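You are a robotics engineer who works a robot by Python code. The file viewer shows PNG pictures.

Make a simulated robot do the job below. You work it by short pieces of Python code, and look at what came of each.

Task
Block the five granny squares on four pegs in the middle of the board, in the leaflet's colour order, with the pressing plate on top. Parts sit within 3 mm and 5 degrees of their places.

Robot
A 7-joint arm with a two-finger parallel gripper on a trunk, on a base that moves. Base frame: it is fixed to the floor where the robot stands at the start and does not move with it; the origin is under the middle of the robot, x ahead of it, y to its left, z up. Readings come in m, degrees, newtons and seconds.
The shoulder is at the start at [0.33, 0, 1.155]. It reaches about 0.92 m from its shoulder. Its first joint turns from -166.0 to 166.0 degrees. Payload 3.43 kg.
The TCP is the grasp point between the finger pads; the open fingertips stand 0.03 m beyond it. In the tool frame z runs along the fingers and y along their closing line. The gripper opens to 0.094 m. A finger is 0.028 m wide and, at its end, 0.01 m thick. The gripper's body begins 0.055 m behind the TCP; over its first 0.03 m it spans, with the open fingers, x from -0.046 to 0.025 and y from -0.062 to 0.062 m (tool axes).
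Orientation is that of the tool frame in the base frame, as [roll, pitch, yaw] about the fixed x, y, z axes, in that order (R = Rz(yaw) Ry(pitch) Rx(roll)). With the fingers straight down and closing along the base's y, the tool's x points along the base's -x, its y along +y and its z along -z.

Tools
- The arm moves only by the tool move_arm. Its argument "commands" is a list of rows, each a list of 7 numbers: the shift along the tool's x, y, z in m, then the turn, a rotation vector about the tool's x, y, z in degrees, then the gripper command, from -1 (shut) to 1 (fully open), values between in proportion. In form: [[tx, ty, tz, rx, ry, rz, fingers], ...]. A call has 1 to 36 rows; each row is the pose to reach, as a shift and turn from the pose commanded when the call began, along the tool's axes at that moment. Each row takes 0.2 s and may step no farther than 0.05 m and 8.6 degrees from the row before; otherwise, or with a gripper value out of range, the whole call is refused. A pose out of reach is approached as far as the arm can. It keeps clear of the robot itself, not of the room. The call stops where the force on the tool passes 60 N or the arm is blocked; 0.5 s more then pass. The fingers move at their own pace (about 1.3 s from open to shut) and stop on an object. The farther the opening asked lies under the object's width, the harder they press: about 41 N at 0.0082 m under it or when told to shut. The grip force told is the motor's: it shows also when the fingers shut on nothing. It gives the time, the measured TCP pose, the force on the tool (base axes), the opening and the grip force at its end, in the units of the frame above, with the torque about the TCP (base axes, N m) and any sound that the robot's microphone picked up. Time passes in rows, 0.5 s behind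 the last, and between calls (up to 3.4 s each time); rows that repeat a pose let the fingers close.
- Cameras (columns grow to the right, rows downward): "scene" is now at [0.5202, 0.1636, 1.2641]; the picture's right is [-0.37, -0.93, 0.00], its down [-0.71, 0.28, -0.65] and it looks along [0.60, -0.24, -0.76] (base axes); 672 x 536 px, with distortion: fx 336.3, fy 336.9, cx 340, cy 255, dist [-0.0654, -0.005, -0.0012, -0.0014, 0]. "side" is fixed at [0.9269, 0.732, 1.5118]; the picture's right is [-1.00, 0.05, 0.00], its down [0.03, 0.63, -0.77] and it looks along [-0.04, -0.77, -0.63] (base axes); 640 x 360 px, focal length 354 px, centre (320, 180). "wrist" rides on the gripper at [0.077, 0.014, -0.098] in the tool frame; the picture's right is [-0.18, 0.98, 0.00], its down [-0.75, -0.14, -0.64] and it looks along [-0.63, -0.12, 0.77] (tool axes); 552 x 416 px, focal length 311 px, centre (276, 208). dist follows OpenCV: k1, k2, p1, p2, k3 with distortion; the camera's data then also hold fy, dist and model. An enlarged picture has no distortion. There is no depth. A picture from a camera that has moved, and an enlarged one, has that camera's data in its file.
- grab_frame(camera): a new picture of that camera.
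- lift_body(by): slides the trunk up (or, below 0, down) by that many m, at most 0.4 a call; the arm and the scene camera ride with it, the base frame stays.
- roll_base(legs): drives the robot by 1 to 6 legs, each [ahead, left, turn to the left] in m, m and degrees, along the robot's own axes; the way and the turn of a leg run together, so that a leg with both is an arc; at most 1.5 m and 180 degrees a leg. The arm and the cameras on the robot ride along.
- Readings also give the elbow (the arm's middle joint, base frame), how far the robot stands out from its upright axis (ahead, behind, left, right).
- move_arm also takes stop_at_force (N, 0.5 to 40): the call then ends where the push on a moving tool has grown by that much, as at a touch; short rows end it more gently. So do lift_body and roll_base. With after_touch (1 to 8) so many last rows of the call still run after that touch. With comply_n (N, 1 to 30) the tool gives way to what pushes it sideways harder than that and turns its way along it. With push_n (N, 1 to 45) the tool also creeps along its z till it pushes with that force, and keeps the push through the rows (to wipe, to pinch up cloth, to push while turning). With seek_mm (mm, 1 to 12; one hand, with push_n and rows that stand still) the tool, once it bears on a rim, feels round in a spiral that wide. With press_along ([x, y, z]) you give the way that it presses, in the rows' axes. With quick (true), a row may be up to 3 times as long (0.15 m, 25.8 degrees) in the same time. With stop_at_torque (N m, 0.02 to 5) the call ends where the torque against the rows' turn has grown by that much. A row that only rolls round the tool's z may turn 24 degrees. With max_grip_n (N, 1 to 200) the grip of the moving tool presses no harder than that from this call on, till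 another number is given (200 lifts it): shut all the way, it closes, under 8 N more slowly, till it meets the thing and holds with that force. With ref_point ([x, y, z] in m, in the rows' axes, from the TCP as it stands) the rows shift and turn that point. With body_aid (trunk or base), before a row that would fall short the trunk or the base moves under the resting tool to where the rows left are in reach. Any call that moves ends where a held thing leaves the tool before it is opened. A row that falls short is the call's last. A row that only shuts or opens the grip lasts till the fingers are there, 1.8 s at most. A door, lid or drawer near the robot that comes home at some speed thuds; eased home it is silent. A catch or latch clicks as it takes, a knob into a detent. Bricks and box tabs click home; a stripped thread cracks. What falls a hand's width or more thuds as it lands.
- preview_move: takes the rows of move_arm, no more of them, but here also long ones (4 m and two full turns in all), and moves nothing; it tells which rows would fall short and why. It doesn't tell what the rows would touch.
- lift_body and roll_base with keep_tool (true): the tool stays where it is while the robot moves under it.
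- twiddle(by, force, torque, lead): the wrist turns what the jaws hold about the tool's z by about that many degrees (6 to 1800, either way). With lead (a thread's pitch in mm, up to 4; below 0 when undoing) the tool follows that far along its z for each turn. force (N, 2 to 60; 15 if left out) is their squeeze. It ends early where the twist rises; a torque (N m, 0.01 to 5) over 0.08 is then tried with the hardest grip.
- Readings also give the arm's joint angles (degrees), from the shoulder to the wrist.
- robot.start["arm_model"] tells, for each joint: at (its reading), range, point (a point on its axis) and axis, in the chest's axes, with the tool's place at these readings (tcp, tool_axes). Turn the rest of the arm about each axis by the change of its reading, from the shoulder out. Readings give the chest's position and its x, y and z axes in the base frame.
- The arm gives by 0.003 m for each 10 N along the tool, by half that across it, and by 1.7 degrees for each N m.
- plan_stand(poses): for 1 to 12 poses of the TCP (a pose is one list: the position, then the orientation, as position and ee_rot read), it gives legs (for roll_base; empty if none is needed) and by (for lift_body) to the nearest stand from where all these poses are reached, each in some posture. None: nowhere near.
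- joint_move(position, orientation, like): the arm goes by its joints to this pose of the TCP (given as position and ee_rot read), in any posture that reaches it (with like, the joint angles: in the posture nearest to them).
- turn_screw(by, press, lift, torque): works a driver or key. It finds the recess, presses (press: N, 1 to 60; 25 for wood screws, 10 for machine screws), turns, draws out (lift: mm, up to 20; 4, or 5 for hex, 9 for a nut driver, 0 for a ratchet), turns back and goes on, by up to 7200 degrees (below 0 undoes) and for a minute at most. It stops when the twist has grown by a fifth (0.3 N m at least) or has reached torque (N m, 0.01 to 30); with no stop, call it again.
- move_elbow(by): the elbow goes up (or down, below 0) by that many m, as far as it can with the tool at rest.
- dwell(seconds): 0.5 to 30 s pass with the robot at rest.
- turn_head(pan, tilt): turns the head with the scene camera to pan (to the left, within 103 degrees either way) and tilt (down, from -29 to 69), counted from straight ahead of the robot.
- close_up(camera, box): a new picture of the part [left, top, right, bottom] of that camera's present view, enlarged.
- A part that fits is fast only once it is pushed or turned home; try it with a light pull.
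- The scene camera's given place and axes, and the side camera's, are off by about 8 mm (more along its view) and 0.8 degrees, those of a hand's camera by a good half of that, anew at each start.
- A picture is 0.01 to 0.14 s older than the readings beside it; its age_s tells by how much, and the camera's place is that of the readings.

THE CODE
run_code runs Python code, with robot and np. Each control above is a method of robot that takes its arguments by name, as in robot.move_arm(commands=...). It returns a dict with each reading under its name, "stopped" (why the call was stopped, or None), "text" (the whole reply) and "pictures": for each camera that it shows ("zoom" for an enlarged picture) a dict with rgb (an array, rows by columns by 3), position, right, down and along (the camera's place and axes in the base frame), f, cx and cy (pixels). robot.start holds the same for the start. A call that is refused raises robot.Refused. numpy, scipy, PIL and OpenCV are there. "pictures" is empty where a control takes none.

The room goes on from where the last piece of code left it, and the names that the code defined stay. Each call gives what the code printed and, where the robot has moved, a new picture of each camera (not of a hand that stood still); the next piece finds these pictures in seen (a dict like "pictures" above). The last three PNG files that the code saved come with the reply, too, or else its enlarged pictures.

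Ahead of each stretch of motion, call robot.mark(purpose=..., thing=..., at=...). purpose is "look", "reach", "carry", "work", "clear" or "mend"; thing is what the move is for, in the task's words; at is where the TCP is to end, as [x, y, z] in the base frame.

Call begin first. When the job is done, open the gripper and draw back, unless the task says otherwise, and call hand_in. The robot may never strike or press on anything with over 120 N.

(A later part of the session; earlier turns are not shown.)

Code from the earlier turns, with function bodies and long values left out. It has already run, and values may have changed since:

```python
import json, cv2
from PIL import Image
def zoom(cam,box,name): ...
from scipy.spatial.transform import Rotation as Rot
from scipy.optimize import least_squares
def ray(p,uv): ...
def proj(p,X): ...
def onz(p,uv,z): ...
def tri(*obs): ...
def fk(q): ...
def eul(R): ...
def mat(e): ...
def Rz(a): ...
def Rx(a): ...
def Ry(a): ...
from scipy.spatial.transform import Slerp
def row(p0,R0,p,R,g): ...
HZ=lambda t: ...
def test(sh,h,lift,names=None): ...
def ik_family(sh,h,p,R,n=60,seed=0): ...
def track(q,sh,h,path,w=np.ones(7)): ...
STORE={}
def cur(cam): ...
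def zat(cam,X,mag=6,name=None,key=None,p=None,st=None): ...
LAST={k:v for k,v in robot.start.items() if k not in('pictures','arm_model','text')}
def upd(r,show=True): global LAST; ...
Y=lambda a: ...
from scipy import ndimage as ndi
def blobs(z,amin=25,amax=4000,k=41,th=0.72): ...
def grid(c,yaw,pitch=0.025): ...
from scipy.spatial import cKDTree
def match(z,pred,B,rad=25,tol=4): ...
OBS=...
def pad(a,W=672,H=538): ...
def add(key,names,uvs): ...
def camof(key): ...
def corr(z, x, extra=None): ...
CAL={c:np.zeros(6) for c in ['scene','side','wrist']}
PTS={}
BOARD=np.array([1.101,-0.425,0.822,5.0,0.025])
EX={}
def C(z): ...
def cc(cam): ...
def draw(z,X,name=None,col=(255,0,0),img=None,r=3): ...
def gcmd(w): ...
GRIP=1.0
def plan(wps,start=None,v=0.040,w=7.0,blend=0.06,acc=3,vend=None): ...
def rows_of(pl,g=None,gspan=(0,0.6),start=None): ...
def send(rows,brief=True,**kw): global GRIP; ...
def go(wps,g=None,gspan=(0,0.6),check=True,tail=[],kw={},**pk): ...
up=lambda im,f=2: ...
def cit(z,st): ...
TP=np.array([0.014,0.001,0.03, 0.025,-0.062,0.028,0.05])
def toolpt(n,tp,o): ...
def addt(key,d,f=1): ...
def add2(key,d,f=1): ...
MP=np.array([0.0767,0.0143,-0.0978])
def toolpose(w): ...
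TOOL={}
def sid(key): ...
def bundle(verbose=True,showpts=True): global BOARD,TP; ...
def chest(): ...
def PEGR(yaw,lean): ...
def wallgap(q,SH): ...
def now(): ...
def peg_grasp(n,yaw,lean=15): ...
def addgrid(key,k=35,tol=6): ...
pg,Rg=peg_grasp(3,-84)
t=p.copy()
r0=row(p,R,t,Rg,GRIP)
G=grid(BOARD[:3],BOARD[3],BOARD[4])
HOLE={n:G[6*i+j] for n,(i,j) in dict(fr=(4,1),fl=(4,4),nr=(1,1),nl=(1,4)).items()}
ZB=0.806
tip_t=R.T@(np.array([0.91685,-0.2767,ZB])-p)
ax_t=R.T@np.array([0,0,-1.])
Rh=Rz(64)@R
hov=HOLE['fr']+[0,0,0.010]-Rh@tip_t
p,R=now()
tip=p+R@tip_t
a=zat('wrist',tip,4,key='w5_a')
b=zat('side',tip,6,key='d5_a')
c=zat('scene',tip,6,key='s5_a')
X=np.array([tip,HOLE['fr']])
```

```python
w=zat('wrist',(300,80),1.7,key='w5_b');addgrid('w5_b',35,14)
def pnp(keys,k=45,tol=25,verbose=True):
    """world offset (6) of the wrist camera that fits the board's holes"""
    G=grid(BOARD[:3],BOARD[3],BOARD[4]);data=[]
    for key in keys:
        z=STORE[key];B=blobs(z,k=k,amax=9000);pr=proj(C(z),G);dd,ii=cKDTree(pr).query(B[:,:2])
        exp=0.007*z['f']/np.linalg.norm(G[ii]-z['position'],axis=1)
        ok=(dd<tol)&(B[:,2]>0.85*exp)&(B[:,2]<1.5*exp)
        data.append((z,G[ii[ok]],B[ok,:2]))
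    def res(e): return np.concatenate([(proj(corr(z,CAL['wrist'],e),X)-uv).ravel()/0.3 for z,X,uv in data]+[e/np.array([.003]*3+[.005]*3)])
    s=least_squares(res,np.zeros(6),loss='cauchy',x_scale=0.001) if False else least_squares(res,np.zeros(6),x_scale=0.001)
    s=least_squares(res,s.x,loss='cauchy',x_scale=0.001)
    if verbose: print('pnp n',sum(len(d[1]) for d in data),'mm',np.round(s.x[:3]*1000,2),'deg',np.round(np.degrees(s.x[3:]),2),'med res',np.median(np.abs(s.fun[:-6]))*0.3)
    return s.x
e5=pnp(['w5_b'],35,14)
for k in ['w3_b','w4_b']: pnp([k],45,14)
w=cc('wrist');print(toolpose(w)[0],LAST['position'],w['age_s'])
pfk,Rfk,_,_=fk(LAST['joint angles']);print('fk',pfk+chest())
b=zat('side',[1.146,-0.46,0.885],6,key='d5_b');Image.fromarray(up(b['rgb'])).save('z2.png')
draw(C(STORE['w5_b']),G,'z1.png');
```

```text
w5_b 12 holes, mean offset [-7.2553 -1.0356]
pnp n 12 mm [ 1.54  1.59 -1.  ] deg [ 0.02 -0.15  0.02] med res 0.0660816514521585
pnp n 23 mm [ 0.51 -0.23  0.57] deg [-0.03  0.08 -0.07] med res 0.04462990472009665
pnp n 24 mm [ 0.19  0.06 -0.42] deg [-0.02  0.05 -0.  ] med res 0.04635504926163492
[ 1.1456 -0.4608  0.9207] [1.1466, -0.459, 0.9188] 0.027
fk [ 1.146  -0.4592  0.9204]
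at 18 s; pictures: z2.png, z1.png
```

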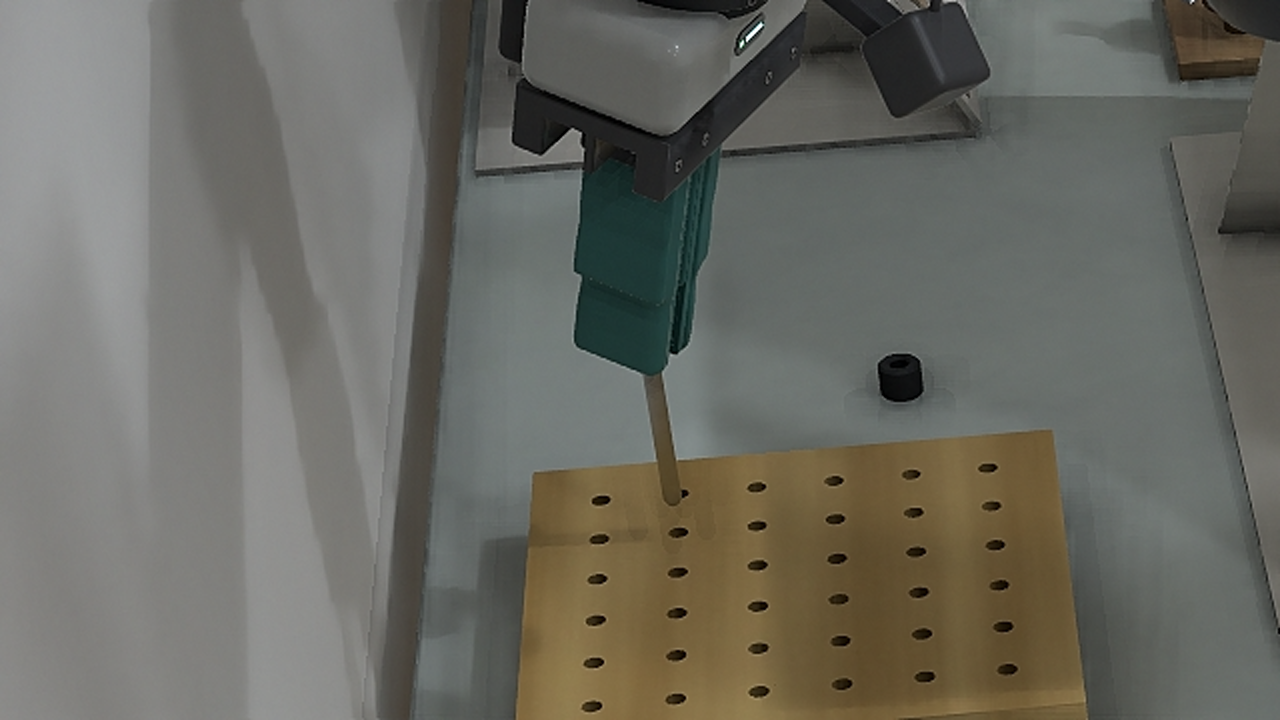

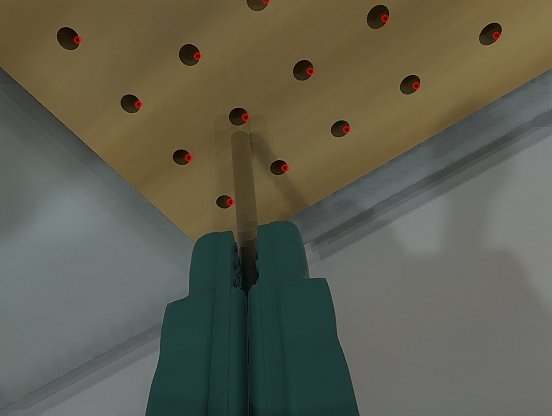

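```python
import inspect
def wprior(g):
    ks=[k for k in STORE if k.split('_')[0]==g and 'state' in STORE[k]]
    z=STORE[ks[0]];p,R=toolpose(z);st=z['state']
    return np.r_[(np.array(st['position'])-p)/2,Rot.from_matrix(mat(st['ee_rot'])@R.T).as_rotvec()/2]
def bundle(verbose=True,showpts=True):
    global BOARD,TP
    groups=sorted({k.split('_')[0] for k,_,_ in OBS if camof(k)!='side'})
    names=sorted({n for _,n,_ in OBS if isinstance(n,str)})
    for n in names:
        if n not in PTS: PTS[n]=tri(*[(C(STORE[k]),uv) for k,m,uv in OBS if m==n])[0]
    x0=np.r_[CAL['scene'],CAL['side'],CAL['wrist'],BOARD,TP,np.concatenate([EX.get(g,np.zeros(6)) for g in groups]),np.concatenate([PTS[n] for n in names])]
    keys=sorted({k for k,_,_ in OBS});by={k:[(n,uv) for kk,n,uv in OBS if kk==k] for k in keys}
    pri={g:wprior(g) for g in groups if g[0]=='w'}
    def unpack(x):
        cal=dict(scene=x[:6],side=x[6:12],wrist=x[12:18]);b=x[18:23];tp=x[23:30]
        ex={g:x[30+6*i:36+6*i] for i,g in enumerate(groups)};o=30+6*len(groups)
        return cal,b,tp,ex,{n:x[o+3*i:o+3*i+3] for i,n in enumerate(names)}
    def res(x,det=False):
        cal,b,tp,ex,P=unpack(x);G=grid(b[:3],b[3],b[4]);out=[];d={}
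        for k in keys:
            z=corr(STORE[k],cal[camof(k)],ex.get(k.split('_')[0]))
            X=[];wt=[]
            for n,_ in by[k]:
                if isinstance(n,str): X.append(P[n]);wt.append(1.0)
                elif n[0]=='g': X.append(G[n[1]]);wt.append(0.4)
                else:
                    p,R=truetool(TOOL[sid(k)],ex.get('w'+sid(k),np.zeros(6)))
                    X.append(p+R@toolpt(n[1],tp,STORE[k]['state']['opening']));wt.append(1.5)
            e=proj(z,np.array(X))-np.array([uv for _,uv in by[k]]);d[k]=e;out.append((e/np.array(wt)[:,None]).ravel())
        if det: return d
        for c,s in [('scene',1),('side',1),('wrist',0.6)]:
            out.append(cal[c]/(s*np.array([.005,.005,.008,.009,.009,.009])))
        for g in groups:
            if g[0]=='w': out.append((ex[g]-pri[g])/np.array([.0006]*3+[.0015]*3))
            else: out.append(ex[g]/np.array([.0002]*3+[.0004]*3))
        out.append([(b[4]-0.025)/0.00002,(tp[2]-0.03)/0.001,(tp[0]-0.014)/0.001])
        return np.concatenate(out)
    s=least_squares(res,x0,x_scale='jac',loss='soft_l1',f_scale=2)
    cal,b,TP,ex,P=unpack(s.x);CAL.update(cal);BOARD=b;EX.update(ex);PTS.update(P)
    cov=np.linalg.inv(s.jac.T@s.jac);sd=np.sqrt(np.diag(cov))
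    G=grid(BOARD[:3],BOARD[3],BOARD[4]);HOLE.update({n:G[6*i+j] for n,(i,j) in dict(fr=(4,1),fl=(4,4),nr=(1,1),nl=(1,4)).items()})
    if verbose:
        for i,c in enumerate(['scene','side','wrist']): print(c,np.round(CAL[c][:3]*1000,1),np.round(np.degrees(CAL[c][3:]),2),'sd',np.round(sd[6*i:6*i+3]*1000,1),np.round(np.degrees(sd[6*i+3:6*i+6]),2))
        print('board',b,'sd',sd[18:23]);print('tp',TP)
        print({k:round(float(np.sqrt((e**2).mean())),2) for k,e in res(s.x,True).items()})
        print({g:(np.round(ex[g][:3]*1000,1).tolist(),np.round(np.degrees(ex[g][3:]),2).tolist()) for g in groups if g[0]=='w'})
        if showpts:
            for n in names: print(n,P[n])
def truetool(pR,e):
    p,R=pR;c=p+R@MP+e[:3];R2=Rot.from_rotvec(e[3:]).as_matrix()@R
    return c-R2@MP,R2
addt('d5_b',{'O+':(678,166),'I+':(706,139),'I-':(769,78),'O-':(795,53)},2)
addt('s5_a',{'O+':(394,117),'I+':(454,127),'I-':(658,162)})
OBS[:]=[o for o in OBS if not(o[0]=='s5_a' and o[1]==('t','I-'))]
addt('s5_a',{'I-':(658,162)})
bundle()
def CW(z,e): return corr(z,CAL['wrist'],e)
def edges(z,p0,p1,hw,n=30):
    """centre line of a bar near the segment p0-p1 (px); hw: half widths at both ends"""
    im=cv2.GaussianBlur(z['rgb'].astype(np.float32),(0,0),0.8);p0=np.array(p0,float);p1=np.array(p1,float)
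    d=(p1-p0)/np.linalg.norm(p1-p0);nn=np.array([d[1],-d[0]]);t=np.linspace(0,1,n)
    def score(a,b,h0,h1):
        c=p0[None]+(p1-p0)[None]*t[:,None]+nn[None]*(a+(b-a)*t)[:,None];h=h0+(h1-h0)*t;s=0
        for sg in(-1,1):
            q=c+sg*nn[None]*h[:,None]
            f=lambda q:np.stack([ndi.map_coordinates(im[...,k],[q[:,1],q[:,0]],order=1) for k in range(3)],1)
            s+=np.sqrt(np.linalg.norm(f(q+nn*0.8)-f(q-nn*0.8),axis=1)).mean()
        return s
    best=max((score(a,b,hw[0],hw[1]),a,b) for a in np.arange(-1,1.01,1/8)*hw[0] for b in np.arange(-1,1.01,1/8)*hw[1])
    from scipy.optimize import minimize
    s=minimize(lambda x:-score(*x),[best[1],best[2],*hw],method='Nelder-Mead',options=dict(initial_simplex=np.array([best[1],best[2],*hw])+np.r_[np.zeros((1,4)),np.eye(4)*0.7]))
    return p0+nn*s.x[0],p1+nn*s.x[1],s.x[2:]
def plane(z,a,b):
    o,d1=ray(z,a);_,d2=ray(z,b);n=np.cross(d1,d2);return o,n/np.linalg.norm(n)
def axis_from(pl1,pl2,z):
    A=np.array([pl1[1],pl2[1],[0,0,1]]);X=np.linalg.solve(A,[pl1[1]@pl1[0],pl2[1]@pl2[0],z]);d=np.cross(pl1[1],pl2[1]);d/=np.linalg.norm(d)
    return X,d*np.sign(-d[2])
zw=CW(STORE['w5_a'],EX['w5']);zs=C(STORE['d5_b'])
ew=edges(zw,(317,210),(331,400),(21,24));es=edges(zs,(327,192),(335.5,245),(4.7,4.7));print(ew,es)
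X,d=axis_from(plane(zw,*ew[:2]),plane(zs,*es[:2]),0.836);print(X,d,X-HOLE['fr'])
o,dd=ray(zs,(336.5,252));print('tip z',(o+dd*(X[1]+0.0015-o[1])/dd[1]))
pt_,Rt_=truetool(TOOL['5'],EX['w5']);print('tool',pt_,eul(Rt_),'peg in tool',Rt_.T@(X-pt_),Rt_.T@d)
```

```text
scene [ 1.  -0.4 -0.4] [ 0.2   0.19 -0.71] sd [0.7 0.6 1. ] [0.03 0.04 0.05]
side [-2.5  4.  -5.4] [ 0.05 -0.17  0.67] sd [1.3 1.1 1.4] [0.05 0.06 0.05]
wrist [-3.3 -0.9  5.4] [ 0.11 -0.73  0.2 ] sd [0.1 0.5 0.7] [0.05 0.05 0.05]
board [ 1.1075 -0.427   0.8243  5.3855  0.025 ] sd [0.0004 0.0005 0.0008 0.0558 0.    ]
tp [ 0.0137  0.0008  0.0298  0.0247 -0.0641  0.0217  0.0395]
{'d0_board': 0.11, 'd0_pegs': 0.62, 'd0_plate': 0.19, 'd3_a': 0.35, 'd5_b': 0.5, 's0_board': 0.09, 's0_pegs': 0.59, 's0_plate': 0.11, 's1_board': 0.08, 's1_pegs': 0.6, 's1_plate': 0.15, 's2_board': 0.07, 's2_pegs': 0.48, 's2_plate': 0.2, 's3_a': 0.51, 's5_a': 24.41, 'w2_fl': 1.25, 'w2_fr': 0.56, 'w3_a': 0.72, 'w3_b': 0.09, 'w3_s1': 0.41, 'w3_s2': 0.2, 'w4_a': 0.6, 'w4_b': 0.09, 'w5_b': 0.07}
{'w2': ([-0.5, 0.2, 0.1], [0.08, 0.07, -0.01]), 'w3': ([0.5, -0.9, 0.4], [-0.02, 0.06, -0.06]), 'w4': ([0.1, -0.1, -0.6], [-0.02, 0.02, -0.01]), 'w5': ([0.7, 1.1, -1.1], [0.03, -0.14, 0.02])}
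pb0 [ 0.9059 -0.173   0.8222]
pb1 [ 0.9095 -0.2079  0.8223]
pb2 [ 0.9131 -0.2422  0.8226]
pb3 [ 0.9168 -0.277   0.8226]
ph0 [0.8286 0.3354 0.8084]
ph1 [0.8038 0.2648 0.8084]
ph2 [0.733  0.2898 0.8085]
ph3 [0.7579 0.3605 0.8085]
pt0 [ 0.906  -0.173   0.8934]
pt1 [ 0.9096 -0.2076  0.8941]
pt2 [ 0.9132 -0.2425  0.894 ]
pt3 [ 0.9168 -0.2773  0.8939]
sc0 [ 0.9042 -0.1554  0.8225]
sc1 [ 0.9187 -0.2947  0.8227]
(array([315.8573, 210.0842]), array([331.6819, 399.9498]), array([22.1192, 24.9447])) (array([326.5853, 192.0665]), array([335.2   , 245.0481]), array([4.7349, 4.6486]))
[ 1.1485 -0.4608  0.836 ] [-0.0015 -0.0029 -1.    ] [0.0001 0.     0.0117]
tip z [ 1.1481 -0.4593  0.8353]
tool [ 1.1465 -0.4597  0.9198] [-179.7296   15.3772  159.9747] peg in tool [0.0201 0.     0.0814] [0.2656 0.0013 0.9641]
at 18 s; pictures: none, as the robot has not moved
```

```python
OBS[:]=[o for o in OBS if not(o[0]=='s5_a' and o[1]==('t','I-'))]
addt('s5_a',{'O-':(658,162)})
def now():
    p,R=toolpose(cur('wrist'));R2=mat(LAST['ee_rot'])
    return (p+np.array(LAST['position']))/2,Rot.from_matrix([R,R2]).mean().as_matrix()
def down(pR,dz,step=0.004,dxy=(0,0),nxy=2,R1=None,**kw):
    p,R=pR;n=int(np.ceil(dz/step));rows=[]
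    for k in range(1,n+1):
        f=min(1,k/nxy);Rk=R if R1 is None else Slerp([0,1],Rot.from_matrix([R,R1]))(f).as_matrix()
        rows.append(row(p,R,p+np.array([dxy[0]*f,dxy[1]*f,-dz*k/n]),Rk,GRIP))
    return send(rows,**kw)
robot.mark(purpose='carry',thing='peg',at=[1.1465,-0.4597,0.889])
r=down((pt_,Rt_),0.034,stop_at_force=6)
print(now()[0]-pt_)
b=zat('side',[1.146,-0.46,0.85],6);Image.fromarray(up(b['rgb'])).save('z2.png')
```

```text
9 rows; {'t': 20.3, 'position': [1.1461, -0.46, 0.8931], 'ee_rot': [-179.7, 15.3, 160.0], 'ft_force': [-1.1, -0.1, 1.9], 'torque': [0.02, 0.04, -0.01], 'opening': 0.0047, 'finger_force': 41.6, 'elbow': [0.9227, -0.169, 1.1667], 'joint angles': [-15.9, 61.3, 87.1, 66.7, -53.9, -68.4, -34.4]} stopped: stopped in row 9: the force on the tool changed by as much as was asked; the commanded pose now lies on the row's line, as far along as the tool got
   ["joints allow a turn about the tool's z of: [210.0, -160.0]", "stopped in row 9: the force on the tool changed by as much as was asked; the commanded pose now lies on the row's line, as far along as the tool got"]
[ 0.0005 -0.0001 -0.0271]
at 20 s; pictures: scene, wrist, side, z2.png
```

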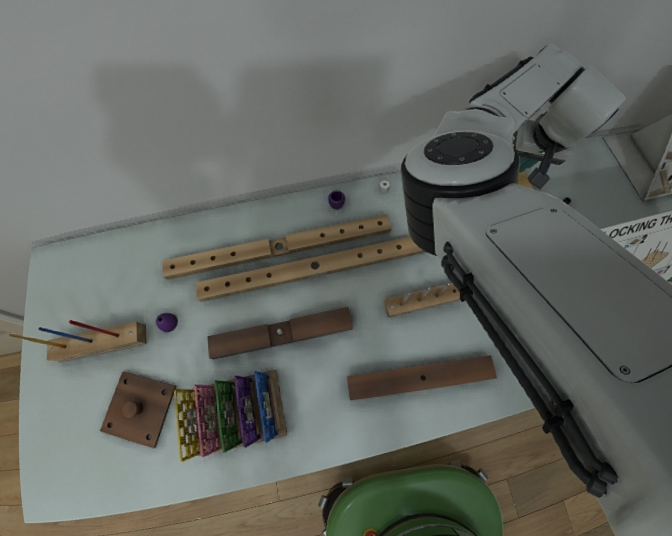

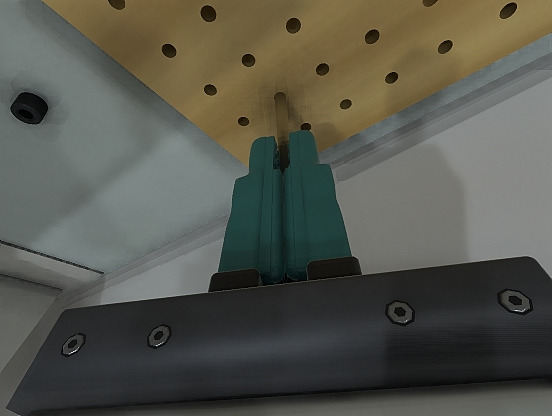

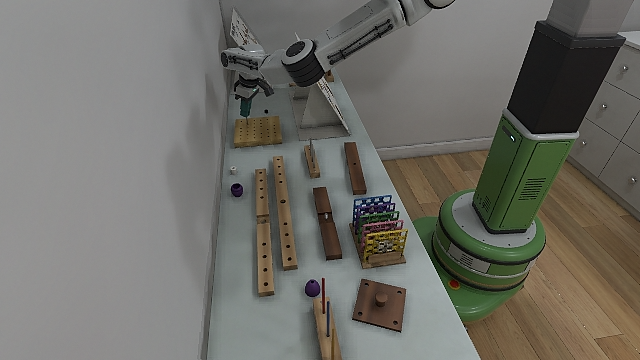

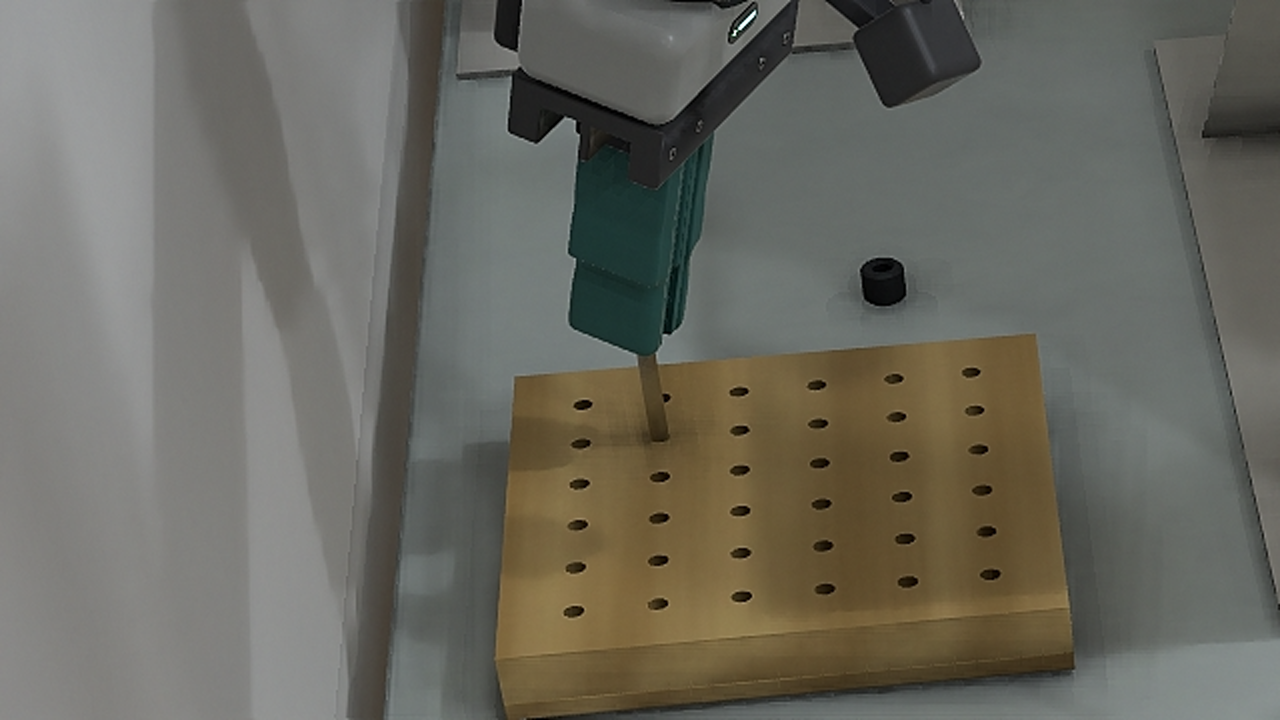

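```python
e=zat('side',[1.02,-0.345,0.815],6);ec=C(e)
corner=BOARD[:3]+Rz(BOARD[3])@np.array([-0.0875,0.0875,0])
X=np.array([corner-[0,0,d] for d in (0,0.016,0.022)])
im=draw(ec,X,r=1);uv=proj(ec,X)[1].astype(int)
Image.fromarray(up(im[uv[1]-50:uv[1]+50,uv[0]-80:uv[0]+60],6)).save('z1.png')
zw=C(STORE['w4_b']);zw=CW(STORE['w4_b'],EX['w4'])
X=np.array([corner-[0,0,d] for d in np.arange(0,0.0241,0.002)])
Image.fromarray(up(draw(zw,X,r=1)[:150,40:240],5)).save('z2.png')
w=zat('wrist',(300,75),1.7,key='w6_b');e6=pnp(['w6_b'],35,14);print(truetool(toolpose(w),e6)[0]-pt_)
```

```text
pnp n 12 mm [-1.14  0.04  0.38] deg [-0.11 -0.09 -0.09] med res 0.04655264146165906
[ 0.0004 -0.0002 -0.0268]
at 20 s; pictures: z1.png, z2.png
```

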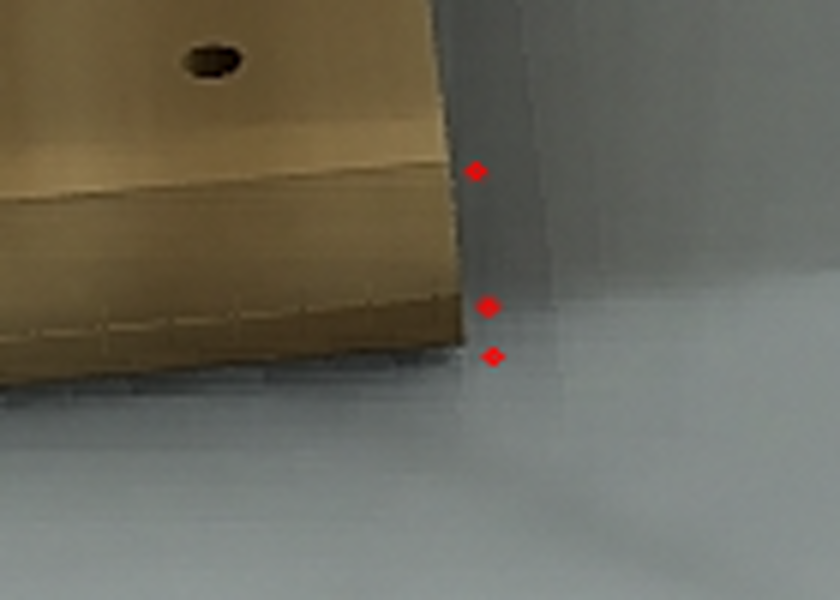

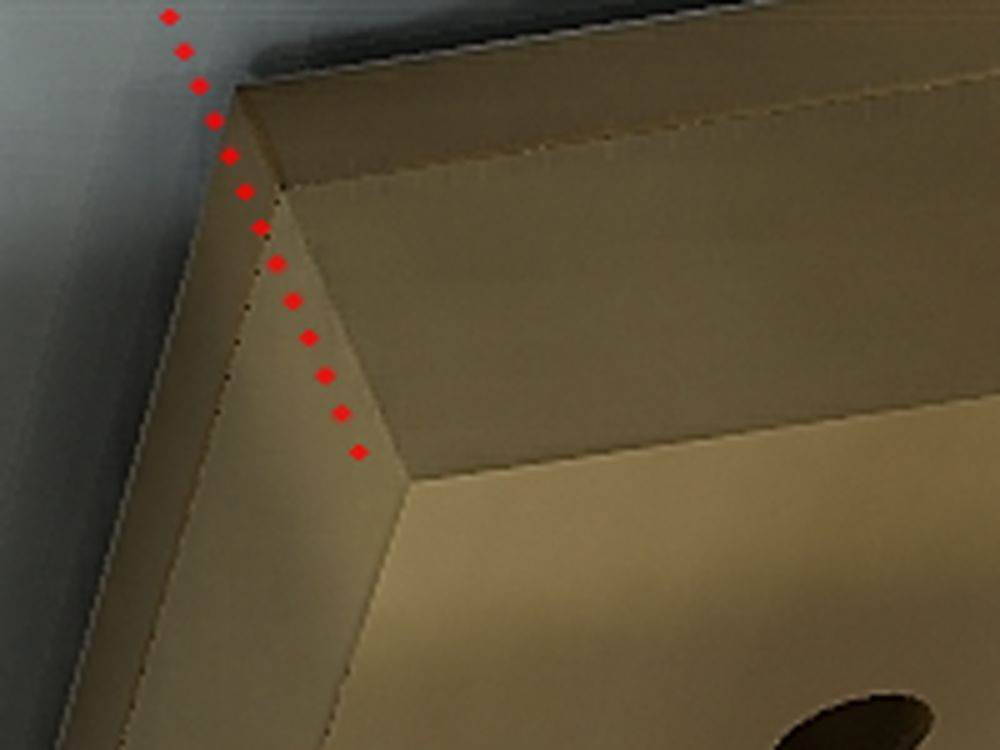

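```python
NST=[6]
def true_now(box=None,mag=1.7,tol=14,k=35,add=False):
    NST[0]+=1;key='w%d_b'%NST[0]
    w=zat('wrist',box if box is not None else (300,75),mag,key=key);TOOL[str(NST[0])]=toolpose(w)
    e=pnp([key],k,tol);EX['w%d'%NST[0]]=e
    return truetool(toolpose(w),e),e
def go2(start,wps,g=None,gspan=(0,0.6),head=[],tail=[],kw={},check=True,**pk):
    global GRIP
    g0=GRIP
    pre=[[0,0,0,0,0,0,float(h)] for h in head]
    if head: GRIP=head[-1]
    rows=pre+rows_of(plan(wps,start=start,**pk),g,gspan,start=start)
    GRIP=g0
    for gg in tail: rows.append(rows[-1][:6]+[float(gg)])
    if check:
        t=robot.preview_move(commands=rows)['text']
        if 'every row is in reach' not in t: print('NOT SENT:',t);return None
    return send(rows,**kw)
st,e=true_now()
p,R=st
robot.mark(purpose='clear',thing='peg',at=(p+[0,0,0.06]).tolist())
r=send([[0,0,0,0,0,0,gcmd(0.024)]])
pg,Rg=peg_grasp(2,-84)
robot.mark(purpose='reach',thing='peg',at=pg.tolist())
r=go2(st,[(p+[0,0,0.075],R),([1.05,-0.31,0.975],PEGR(-55,15)),(pg+[0,0,0.075],Rg),(pg,Rg)],blend=[0.025,0.08,0.025],v=0.038)
st,e=true_now((480,230),3.5,14,45)
print(st[0]-pg,np.degrees(Rot.from_matrix(st[1]@Rg.T).as_rotvec()))
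a=zat('wrist',(285,150),2.5)
draw(CW(a,e),np.array([PTS[k] for k in('pt2','pb2','pt1')]),'z1.png');
b=zat('side',[1.146,-0.46,0.85],6,'z2.png')
```

```text
pnp n 12 mm [-1.15  0.06  0.37] deg [-0.12 -0.1  -0.1 ] med res 0.046078642108639656
1 rows; {'t': 21.1, 'position': [1.1463, -0.4599, 0.8926], 'ee_rot': [-179.7, 15.3, 160.0], 'ft_force': [-0.6, 0.0, 0.0], 'torque': [-0.02, 0.01, -0.02], 'opening': 0.0237, 'finger_force': 0.1, 'elbow': [0.9227, -0.169, 1.1667], 'joint angles': [-15.9, 61.2, 87.1, 66.6, -53.9, -68.4, -34.3]} stopped: None
   ['mean force: [-0.39, 0.07, 0.79]', "joints allow a turn about the tool's z of: [210.0, -160.0]"]
17 rows; {'t': 24.9, 'position': [0.9129, -0.2406, 0.8857], 'ee_rot': [179.9, 15.3, 96.2], 'ft_force': [0.5, -0.5, 0.4], 'torque': [0.0, 0.01, -0.02], 'opening': 0.0237, 'finger_force': 0.1, 'elbow': [0.7429, 0.0863, 1.1846], 'joint angles': [-70.4, 67.3, 119.2, 112.7, -65.4, -61.7, 34.1]} stopped: None
   ["joints allow a turn about the tool's z of: [120.0, -250.0]"]
pnp n 16 mm [-0.27 -0.64  0.34] deg [-0.03  0.03 -0.06] med res 0.03385476804477605
[-0.0005 -0.0004 -0.0016] [-0.2212 -0.0619  0.16  ]
at 25 s; pictures: scene, wrist, side, z1.png, z2.png
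```

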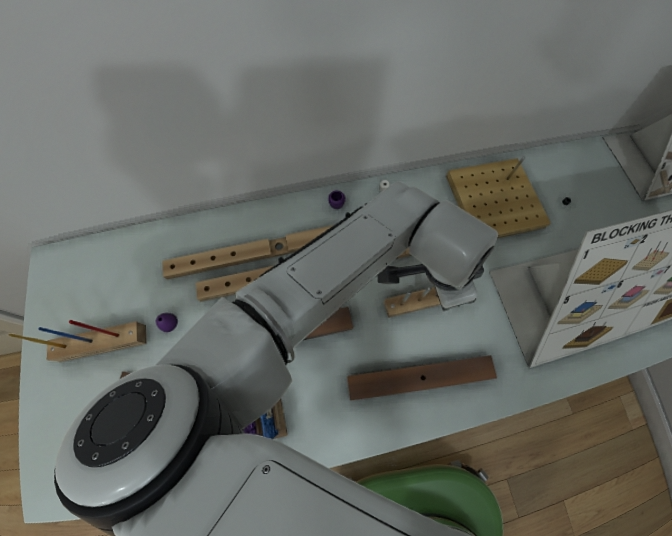

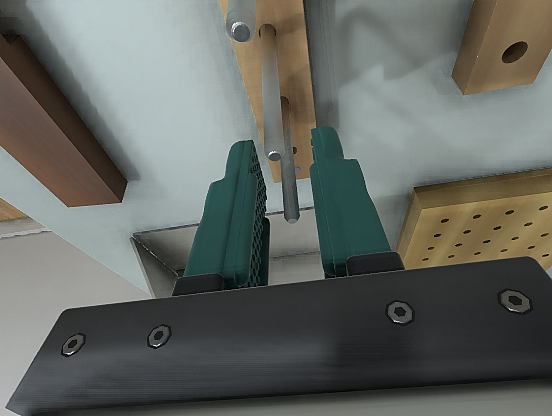

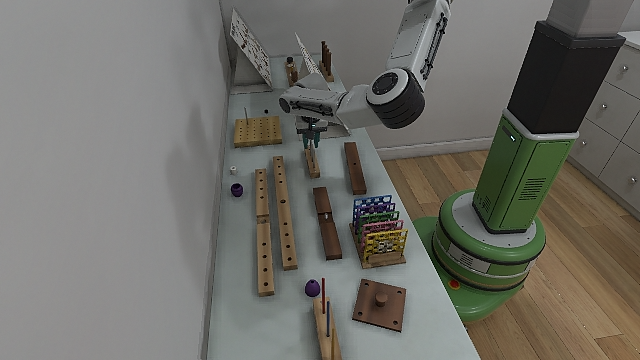

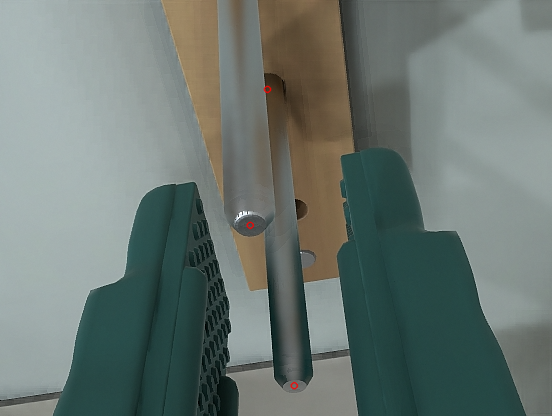

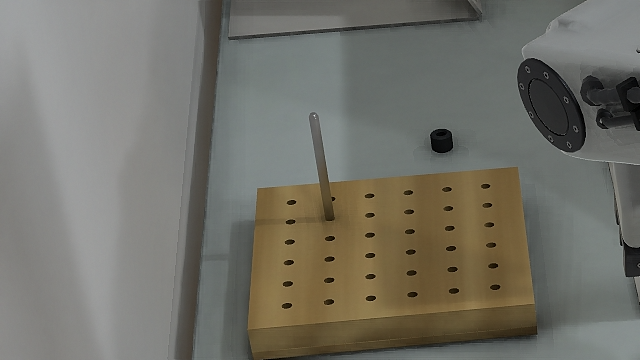

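```python
ZB=0.8042
def carry_peg(n,hole,dyaw,via,st):
    global tip_t,ax_t
    p,R=st;ax=(PTS['pt%d'%n]*2+PTS['pb%d'%n])/3
    tip_t=R.T@(np.array([ax[0],ax[1],ZB])-p);tip_t[1]=0
    robot.mark(purpose='reach',thing='peg',at=p.tolist())
    r=send([[0,0,0,0,0,0,-1]])
    if not(0.003<r['opening']<0.007 and r['finger_force']>30): print('grip?');return
    Rh=Rz(dyaw)@R;hov=HOLE[hole]+[0,0,0.009]-Rh@tip_t
    robot.mark(purpose='carry',thing='peg',at=(hov-[0,0,0.025]).tolist())
    r=go2(st,[(p+[0,0,0.055],R),([via[0],via[1],p[2]+0.062],Rz(dyaw*0.45)@R),(hov+[0,0,0.025],Rh),(hov,Rh)],blend=[0.022,0.08,0.02],v=0.035)
    return hov,Rh
def meas_peg(hole):
    st,e=true_now();p,R=st;tip=p+R@tip_t;up_=p+R@(tip_t-0.04*np.array([0.26,0,0.965]))
    a=CW(zat('wrist',tip+[0,0,0.015],4),e);b=C(zat('side',tip+[0,0,0.02],6))
    lo=tip+(up_-tip)*0.1;hw=lambda z,X:0.003*z['f']/((X-z['position'])@z['along'])
    ew=edges(a,proj(a,lo)[0],proj(a,up_)[0],(hw(a,lo),hw(a,up_)));es=edges(b,proj(b,lo)[0],proj(b,up_)[0],(hw(b,lo),hw(b,up_)))
    X,d=axis_from(plane(a,*ew[:2]),plane(b,*es[:2]),tip[2])
    print('model tip - hole',tip-HOLE[hole],'seen',X-HOLE[hole],'axis',d,ew[2],es[2])
    ia=draw(a,np.array([tip,HOLE[hole]]));ib=draw(b,np.array([tip,HOLE[hole]]),r=2)
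    for im,ee in((ia,ew),(ib,es)): cv2.line(im,tuple(np.round(ee[0]).astype(int).tolist()),tuple(np.round(ee[1]).astype(int).tolist()),(0,255,0),1)
    Image.fromarray(ia).save('z1.png');Image.fromarray(up(ib)).save('z2.png')
    return st,tip,X,d
hov,Rh=carry_peg(2,'fl',64,(1.06,-0.29),st)
st,tip,X,d=meas_peg('fl')
```

```text
1 rows; {'t': 25.6, 'position': [0.9131, -0.2406, 0.8858], 'ee_rot': [179.9, 15.3, 96.2], 'ft_force': [0.3, -0.3, 1.4], 'torque': [-0.01, -0.03, 0.01], 'opening': 0.0047, 'finger_force': 41.2, 'elbow': [0.7429, 0.0863, 1.1846], 'joint angles': [-70.4, 67.3, 119.2, 112.7, -65.4, -61.7, 34.1]} stopped: None
   ['mean force: [-0.02, 0.21, 0.29]', "joints allow a turn about the tool's z of: [120.0, -250.0]"]
15 rows; {'t': 29.1, 'position': [1.1376, -0.3872, 0.916], 'ee_rot': [179.7, 15.3, 160.0], 'ft_force': [-0.4, -0.1, -0.3], 'torque': [0.03, 0.01, -0.01], 'opening': 0.0046, 'finger_force': 41.1, 'elbow': [0.9033, -0.0959, 1.1652], 'joint angles': [-28.6, 61.1, 88.2, 78.4, -53.0, -73.1, -32.0]} stopped: None
   ["joints allow a turn about the tool's z of: [210.0, -170.0]"]
pnp n 17 mm [0.67 0.3  0.2 ] deg [ 0.08 -0.09 -0.  ] med res 0.02534280016300272
model tip - hole [ 0.0003 -0.0004  0.0099] seen [ 0.0004 -0.0004  0.0099] axis [-0.0019  0.01   -0.9999] [22.0843 25.1454] [4.8573 4.8565]
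at 29 s; pictures: scene, wrist, side, z1.png, z2.png
```

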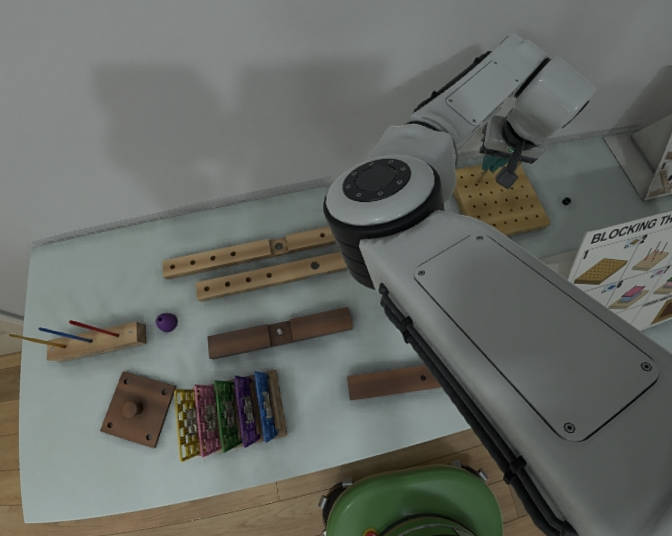

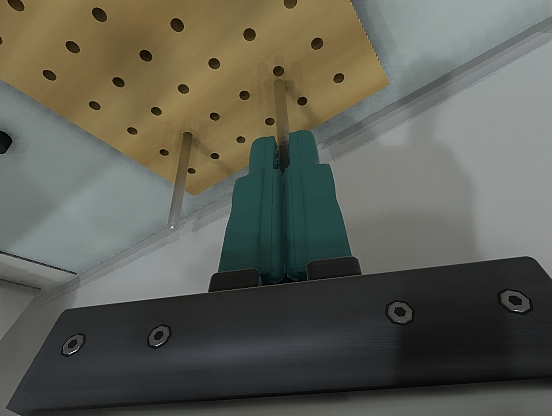

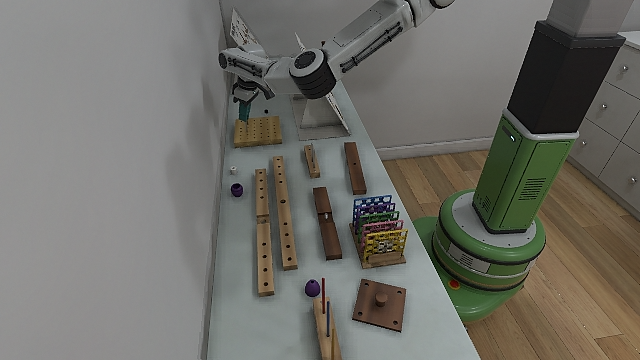

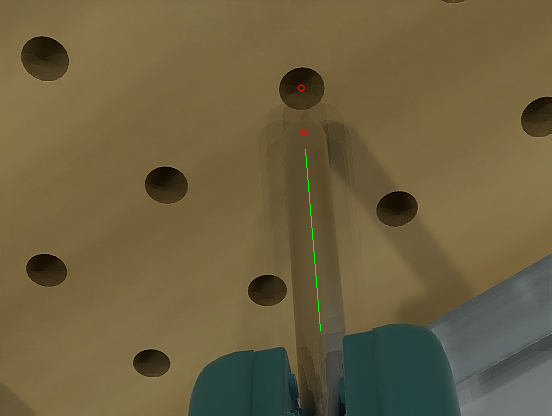

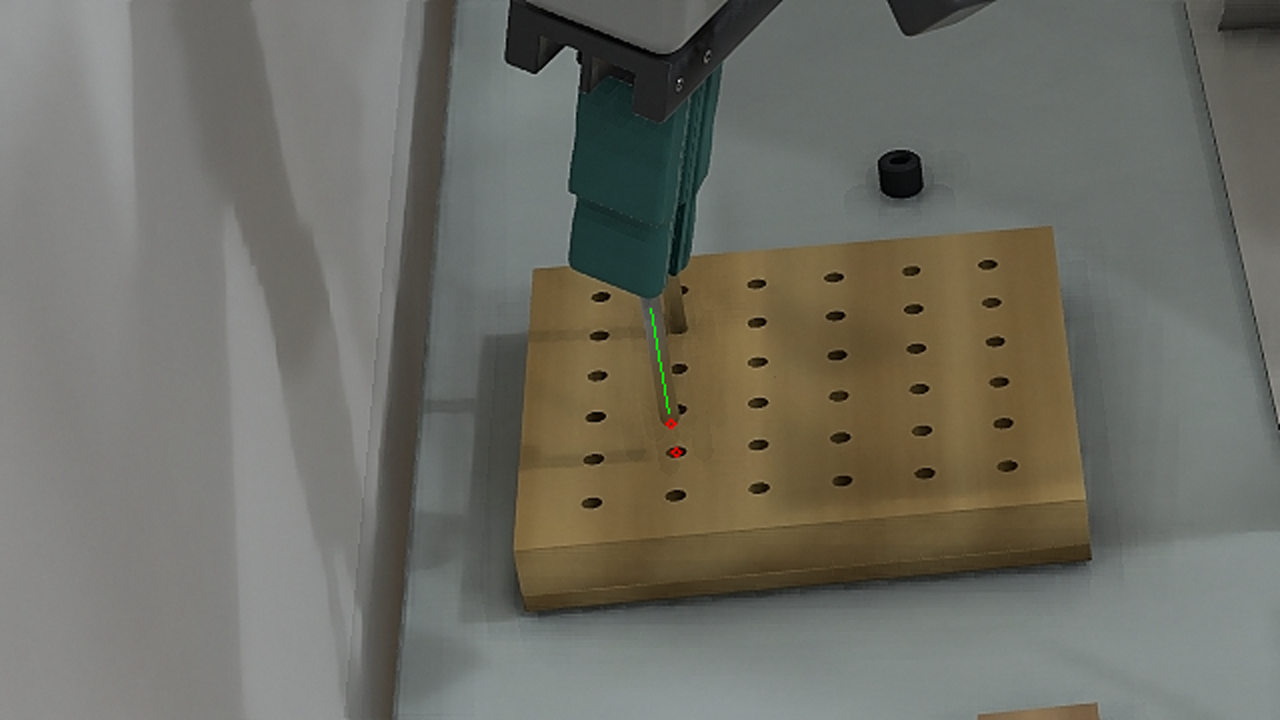

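```python
def seat_peg(hole,st,tip,X):
    h=tip[2]-HOLE[hole][2]
    robot.mark(purpose='carry',thing='peg',at=(st[0]-[0,0,h+0.016]).tolist())
    r=down(st,h+0.021,dxy=(HOLE[hole]-X)[:2],stop_at_force=6)
    st2,e=true_now();dep=st[0][2]-st2[0][2]-h;print('depth in hole',dep)
    return st2,dep
def next_peg(n,st,via,yawmid):
    p,R=st
    robot.mark(purpose='clear',thing='peg',at=(p+[0,0,0.06]).tolist())
    send([[0,0,0,0,0,0,gcmd(0.024)]])
    pg,Rg=peg_grasp(n,-84)
    robot.mark(purpose='reach',thing='peg',at=pg.tolist())
    go2(st,[(p+[0,0,0.075],R),([via[0],via[1],0.975],PEGR(yawmid,15)),(pg+[0,0,0.075],Rg),(pg,Rg)],blend=[0.025,0.08,0.025],v=0.038)
    st,e=true_now((470,235),3.5,14,45)
    print(st[0]-pg,np.degrees(Rot.from_matrix(st[1]@Rg.T).as_rotvec()))
    a=zat('wrist',(285,150),2.5)
    draw(CW(a,e),np.array([PTS['pt%d'%n],PTS['pb%d'%n]]),'z1.png')
    zat('side',[1.11,-0.43,0.85],6,'z2.png')
    return st
st,dep=seat_peg('fl',st,tip,X)
if dep>0.0145: st=next_peg(1,st,(1.04,-0.28),-55)
```

```text
8 rows; {'t': 31.4, 'position': [1.1389, -0.3863, 0.8901], 'ee_rot': [179.7, 15.2, 160.1], 'ft_force': [-0.4, -0.5, 1.8], 'torque': [-0.05, -0.03, 0.0], 'opening': 0.0046, 'finger_force': 41.1, 'elbow': [0.901, -0.1039, 1.156], 'joint angles': [-28.1, 59.6, 89.4, 75.5, -52.2, -70.2, -31.1]} stopped: stopped in row 8: the force on the tool changed by as much as was asked; the commanded pose now lies on the row's line, as far along as the tool got
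   ["joints allow a turn about the tool's z of: [210.0, -170.0]", "stopped in row 8: the force on the tool changed by as much as was asked; the commanded pose now lies on the row's line, as far along as the tool got"]
pnp n 15 mm [0.16 0.29 0.49] deg [ 0.04 -0.14 -0.01] med res 0.03562189230263613
depth in hole 0.015910816532332728
1 rows; {'t': 32.1, 'position': [1.1395, -0.3852, 0.8906], 'ee_rot': [179.7, 15.2, 160.1], 'ft_force': [-0.6, 0.4, 0.1], 'torque': [0.01, 0.02, -0.01], 'opening': 0.0235, 'finger_force': 0.0, 'elbow': [0.8996, -0.1026, 1.1515], 'joint angles': [-28.2, 59.5, 89.5, 75.7, -52.1, -70.2, -31.1]} stopped: None
   ['mean force: [0.04, -0.21, 0.46]', "joints allow a turn about the tool's z of: [210.0, -170.0]"]
17 rows; {'t': 36.1, 'position': [0.9092, -0.2064, 0.8868], 'ee_rot': [179.7, 15.2, 95.9], 'ft_force': [-0.3, -0.2, -0.6], 'torque': [0.01, -0.01, 0.05], 'opening': 0.0235, 'finger_force': 0.2, 'elbow': [0.7058, 0.0988, 1.1814], 'joint angles': [-76.9, 67.1, 119.0, 112.4, -66.9, -62.8, 41.6]} stopped: None
   ["joints allow a turn about the tool's z of: [130.0, -260.0]"]
pnp n 13 mm [ 0.06 -1.05  1.13] deg [-0.02 -0.03  0.07] med res 0.058942417075229514
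[-0.0009 -0.0005 -0.0014] [-0.153  -0.165  -0.0728]
at 36 s; pictures: scene, wrist, side, z1.png, z2.png
```

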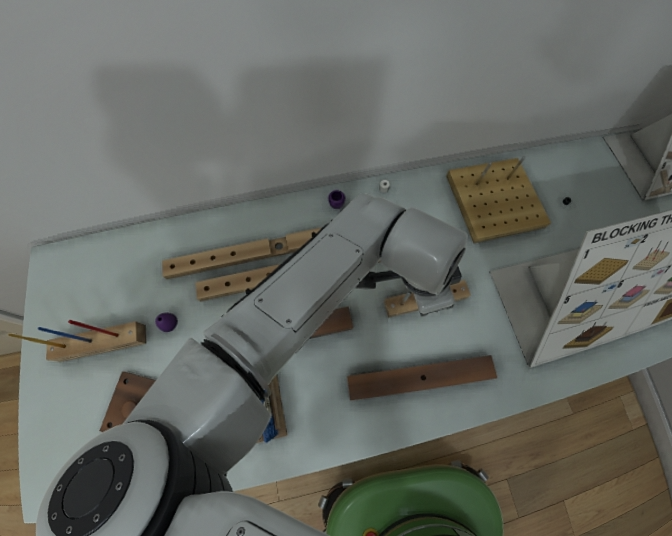

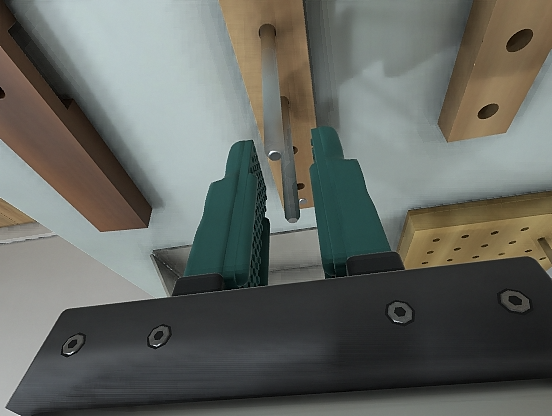

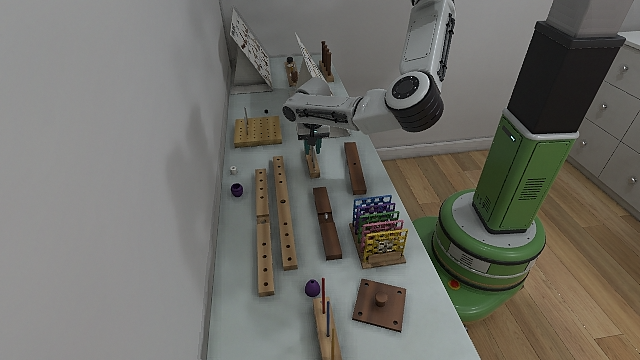

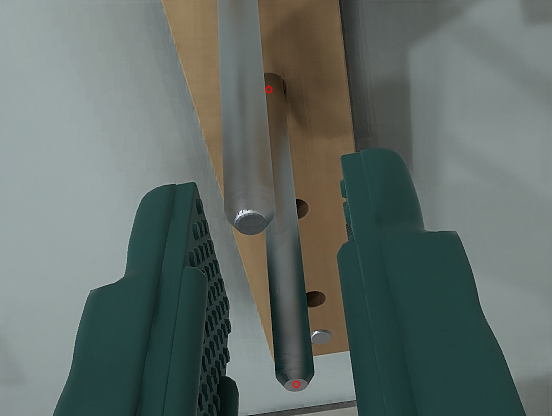

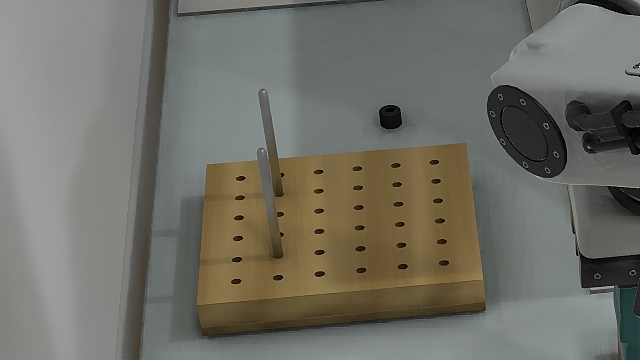

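```python
hov,Rh=carry_peg(1,'nr',0,(1.06,-0.30),st)
st,tip,X,d=meas_peg('nr')
c=C(zat('scene',tip+[0,0,0.02],6));draw(c,np.array([tip,HOLE['nr']]),'z3.png');
```

```text
1 rows; {'t': 37.0, 'position': [0.9091, -0.2059, 0.887], 'ee_rot': [179.7, 15.2, 95.9], 'ft_force': [0.9, 0.0, -0.8], 'torque': [-0.03, -0.02, -0.03], 'opening': 0.0046, 'finger_force': 40.8, 'elbow': [0.7059, 0.0975, 1.1817], 'joint angles': [-76.9, 67.2, 118.9, 112.5, -67.0, -62.9, 41.6]} stopped: None
   ['mean force: [0.04, -0.15, 0.22]', "joints allow a turn about the tool's z of: [130.0, -260.0]"]
16 rows; {'t': 40.7, 'position': [1.0736, -0.4659, 0.9148], 'ee_rot': [179.8, 15.2, 95.9], 'ft_force': [0.5, -0.5, -0.6], 'torque': [-0.01, -0.07, 0.0], 'opening': 0.0046, 'finger_force': 41.1, 'elbow': [0.9221, -0.1246, 1.1788], 'joint angles': [-23.3, 64.1, 95.0, 77.5, -72.7, -66.6, 28.6]} stopped: None
   ["joints allow a turn about the tool's z of: [140.0, -210.0]"]
pnp n 12 mm [-1.74 -0.6   0.68] deg [-0.07  0.09 -0.04] med res 0.047934864669620936
model tip - hole [ 0.0005 -0.0004  0.009 ] seen [ 0.0005 -0.      0.009 ] axis [ 0.0034  0.021  -0.9998] [22.2148 25.0879] [4.4171 4.9248]
at 41 s; pictures: scene, wrist, side, z1.png, z2.png, z3.png
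```

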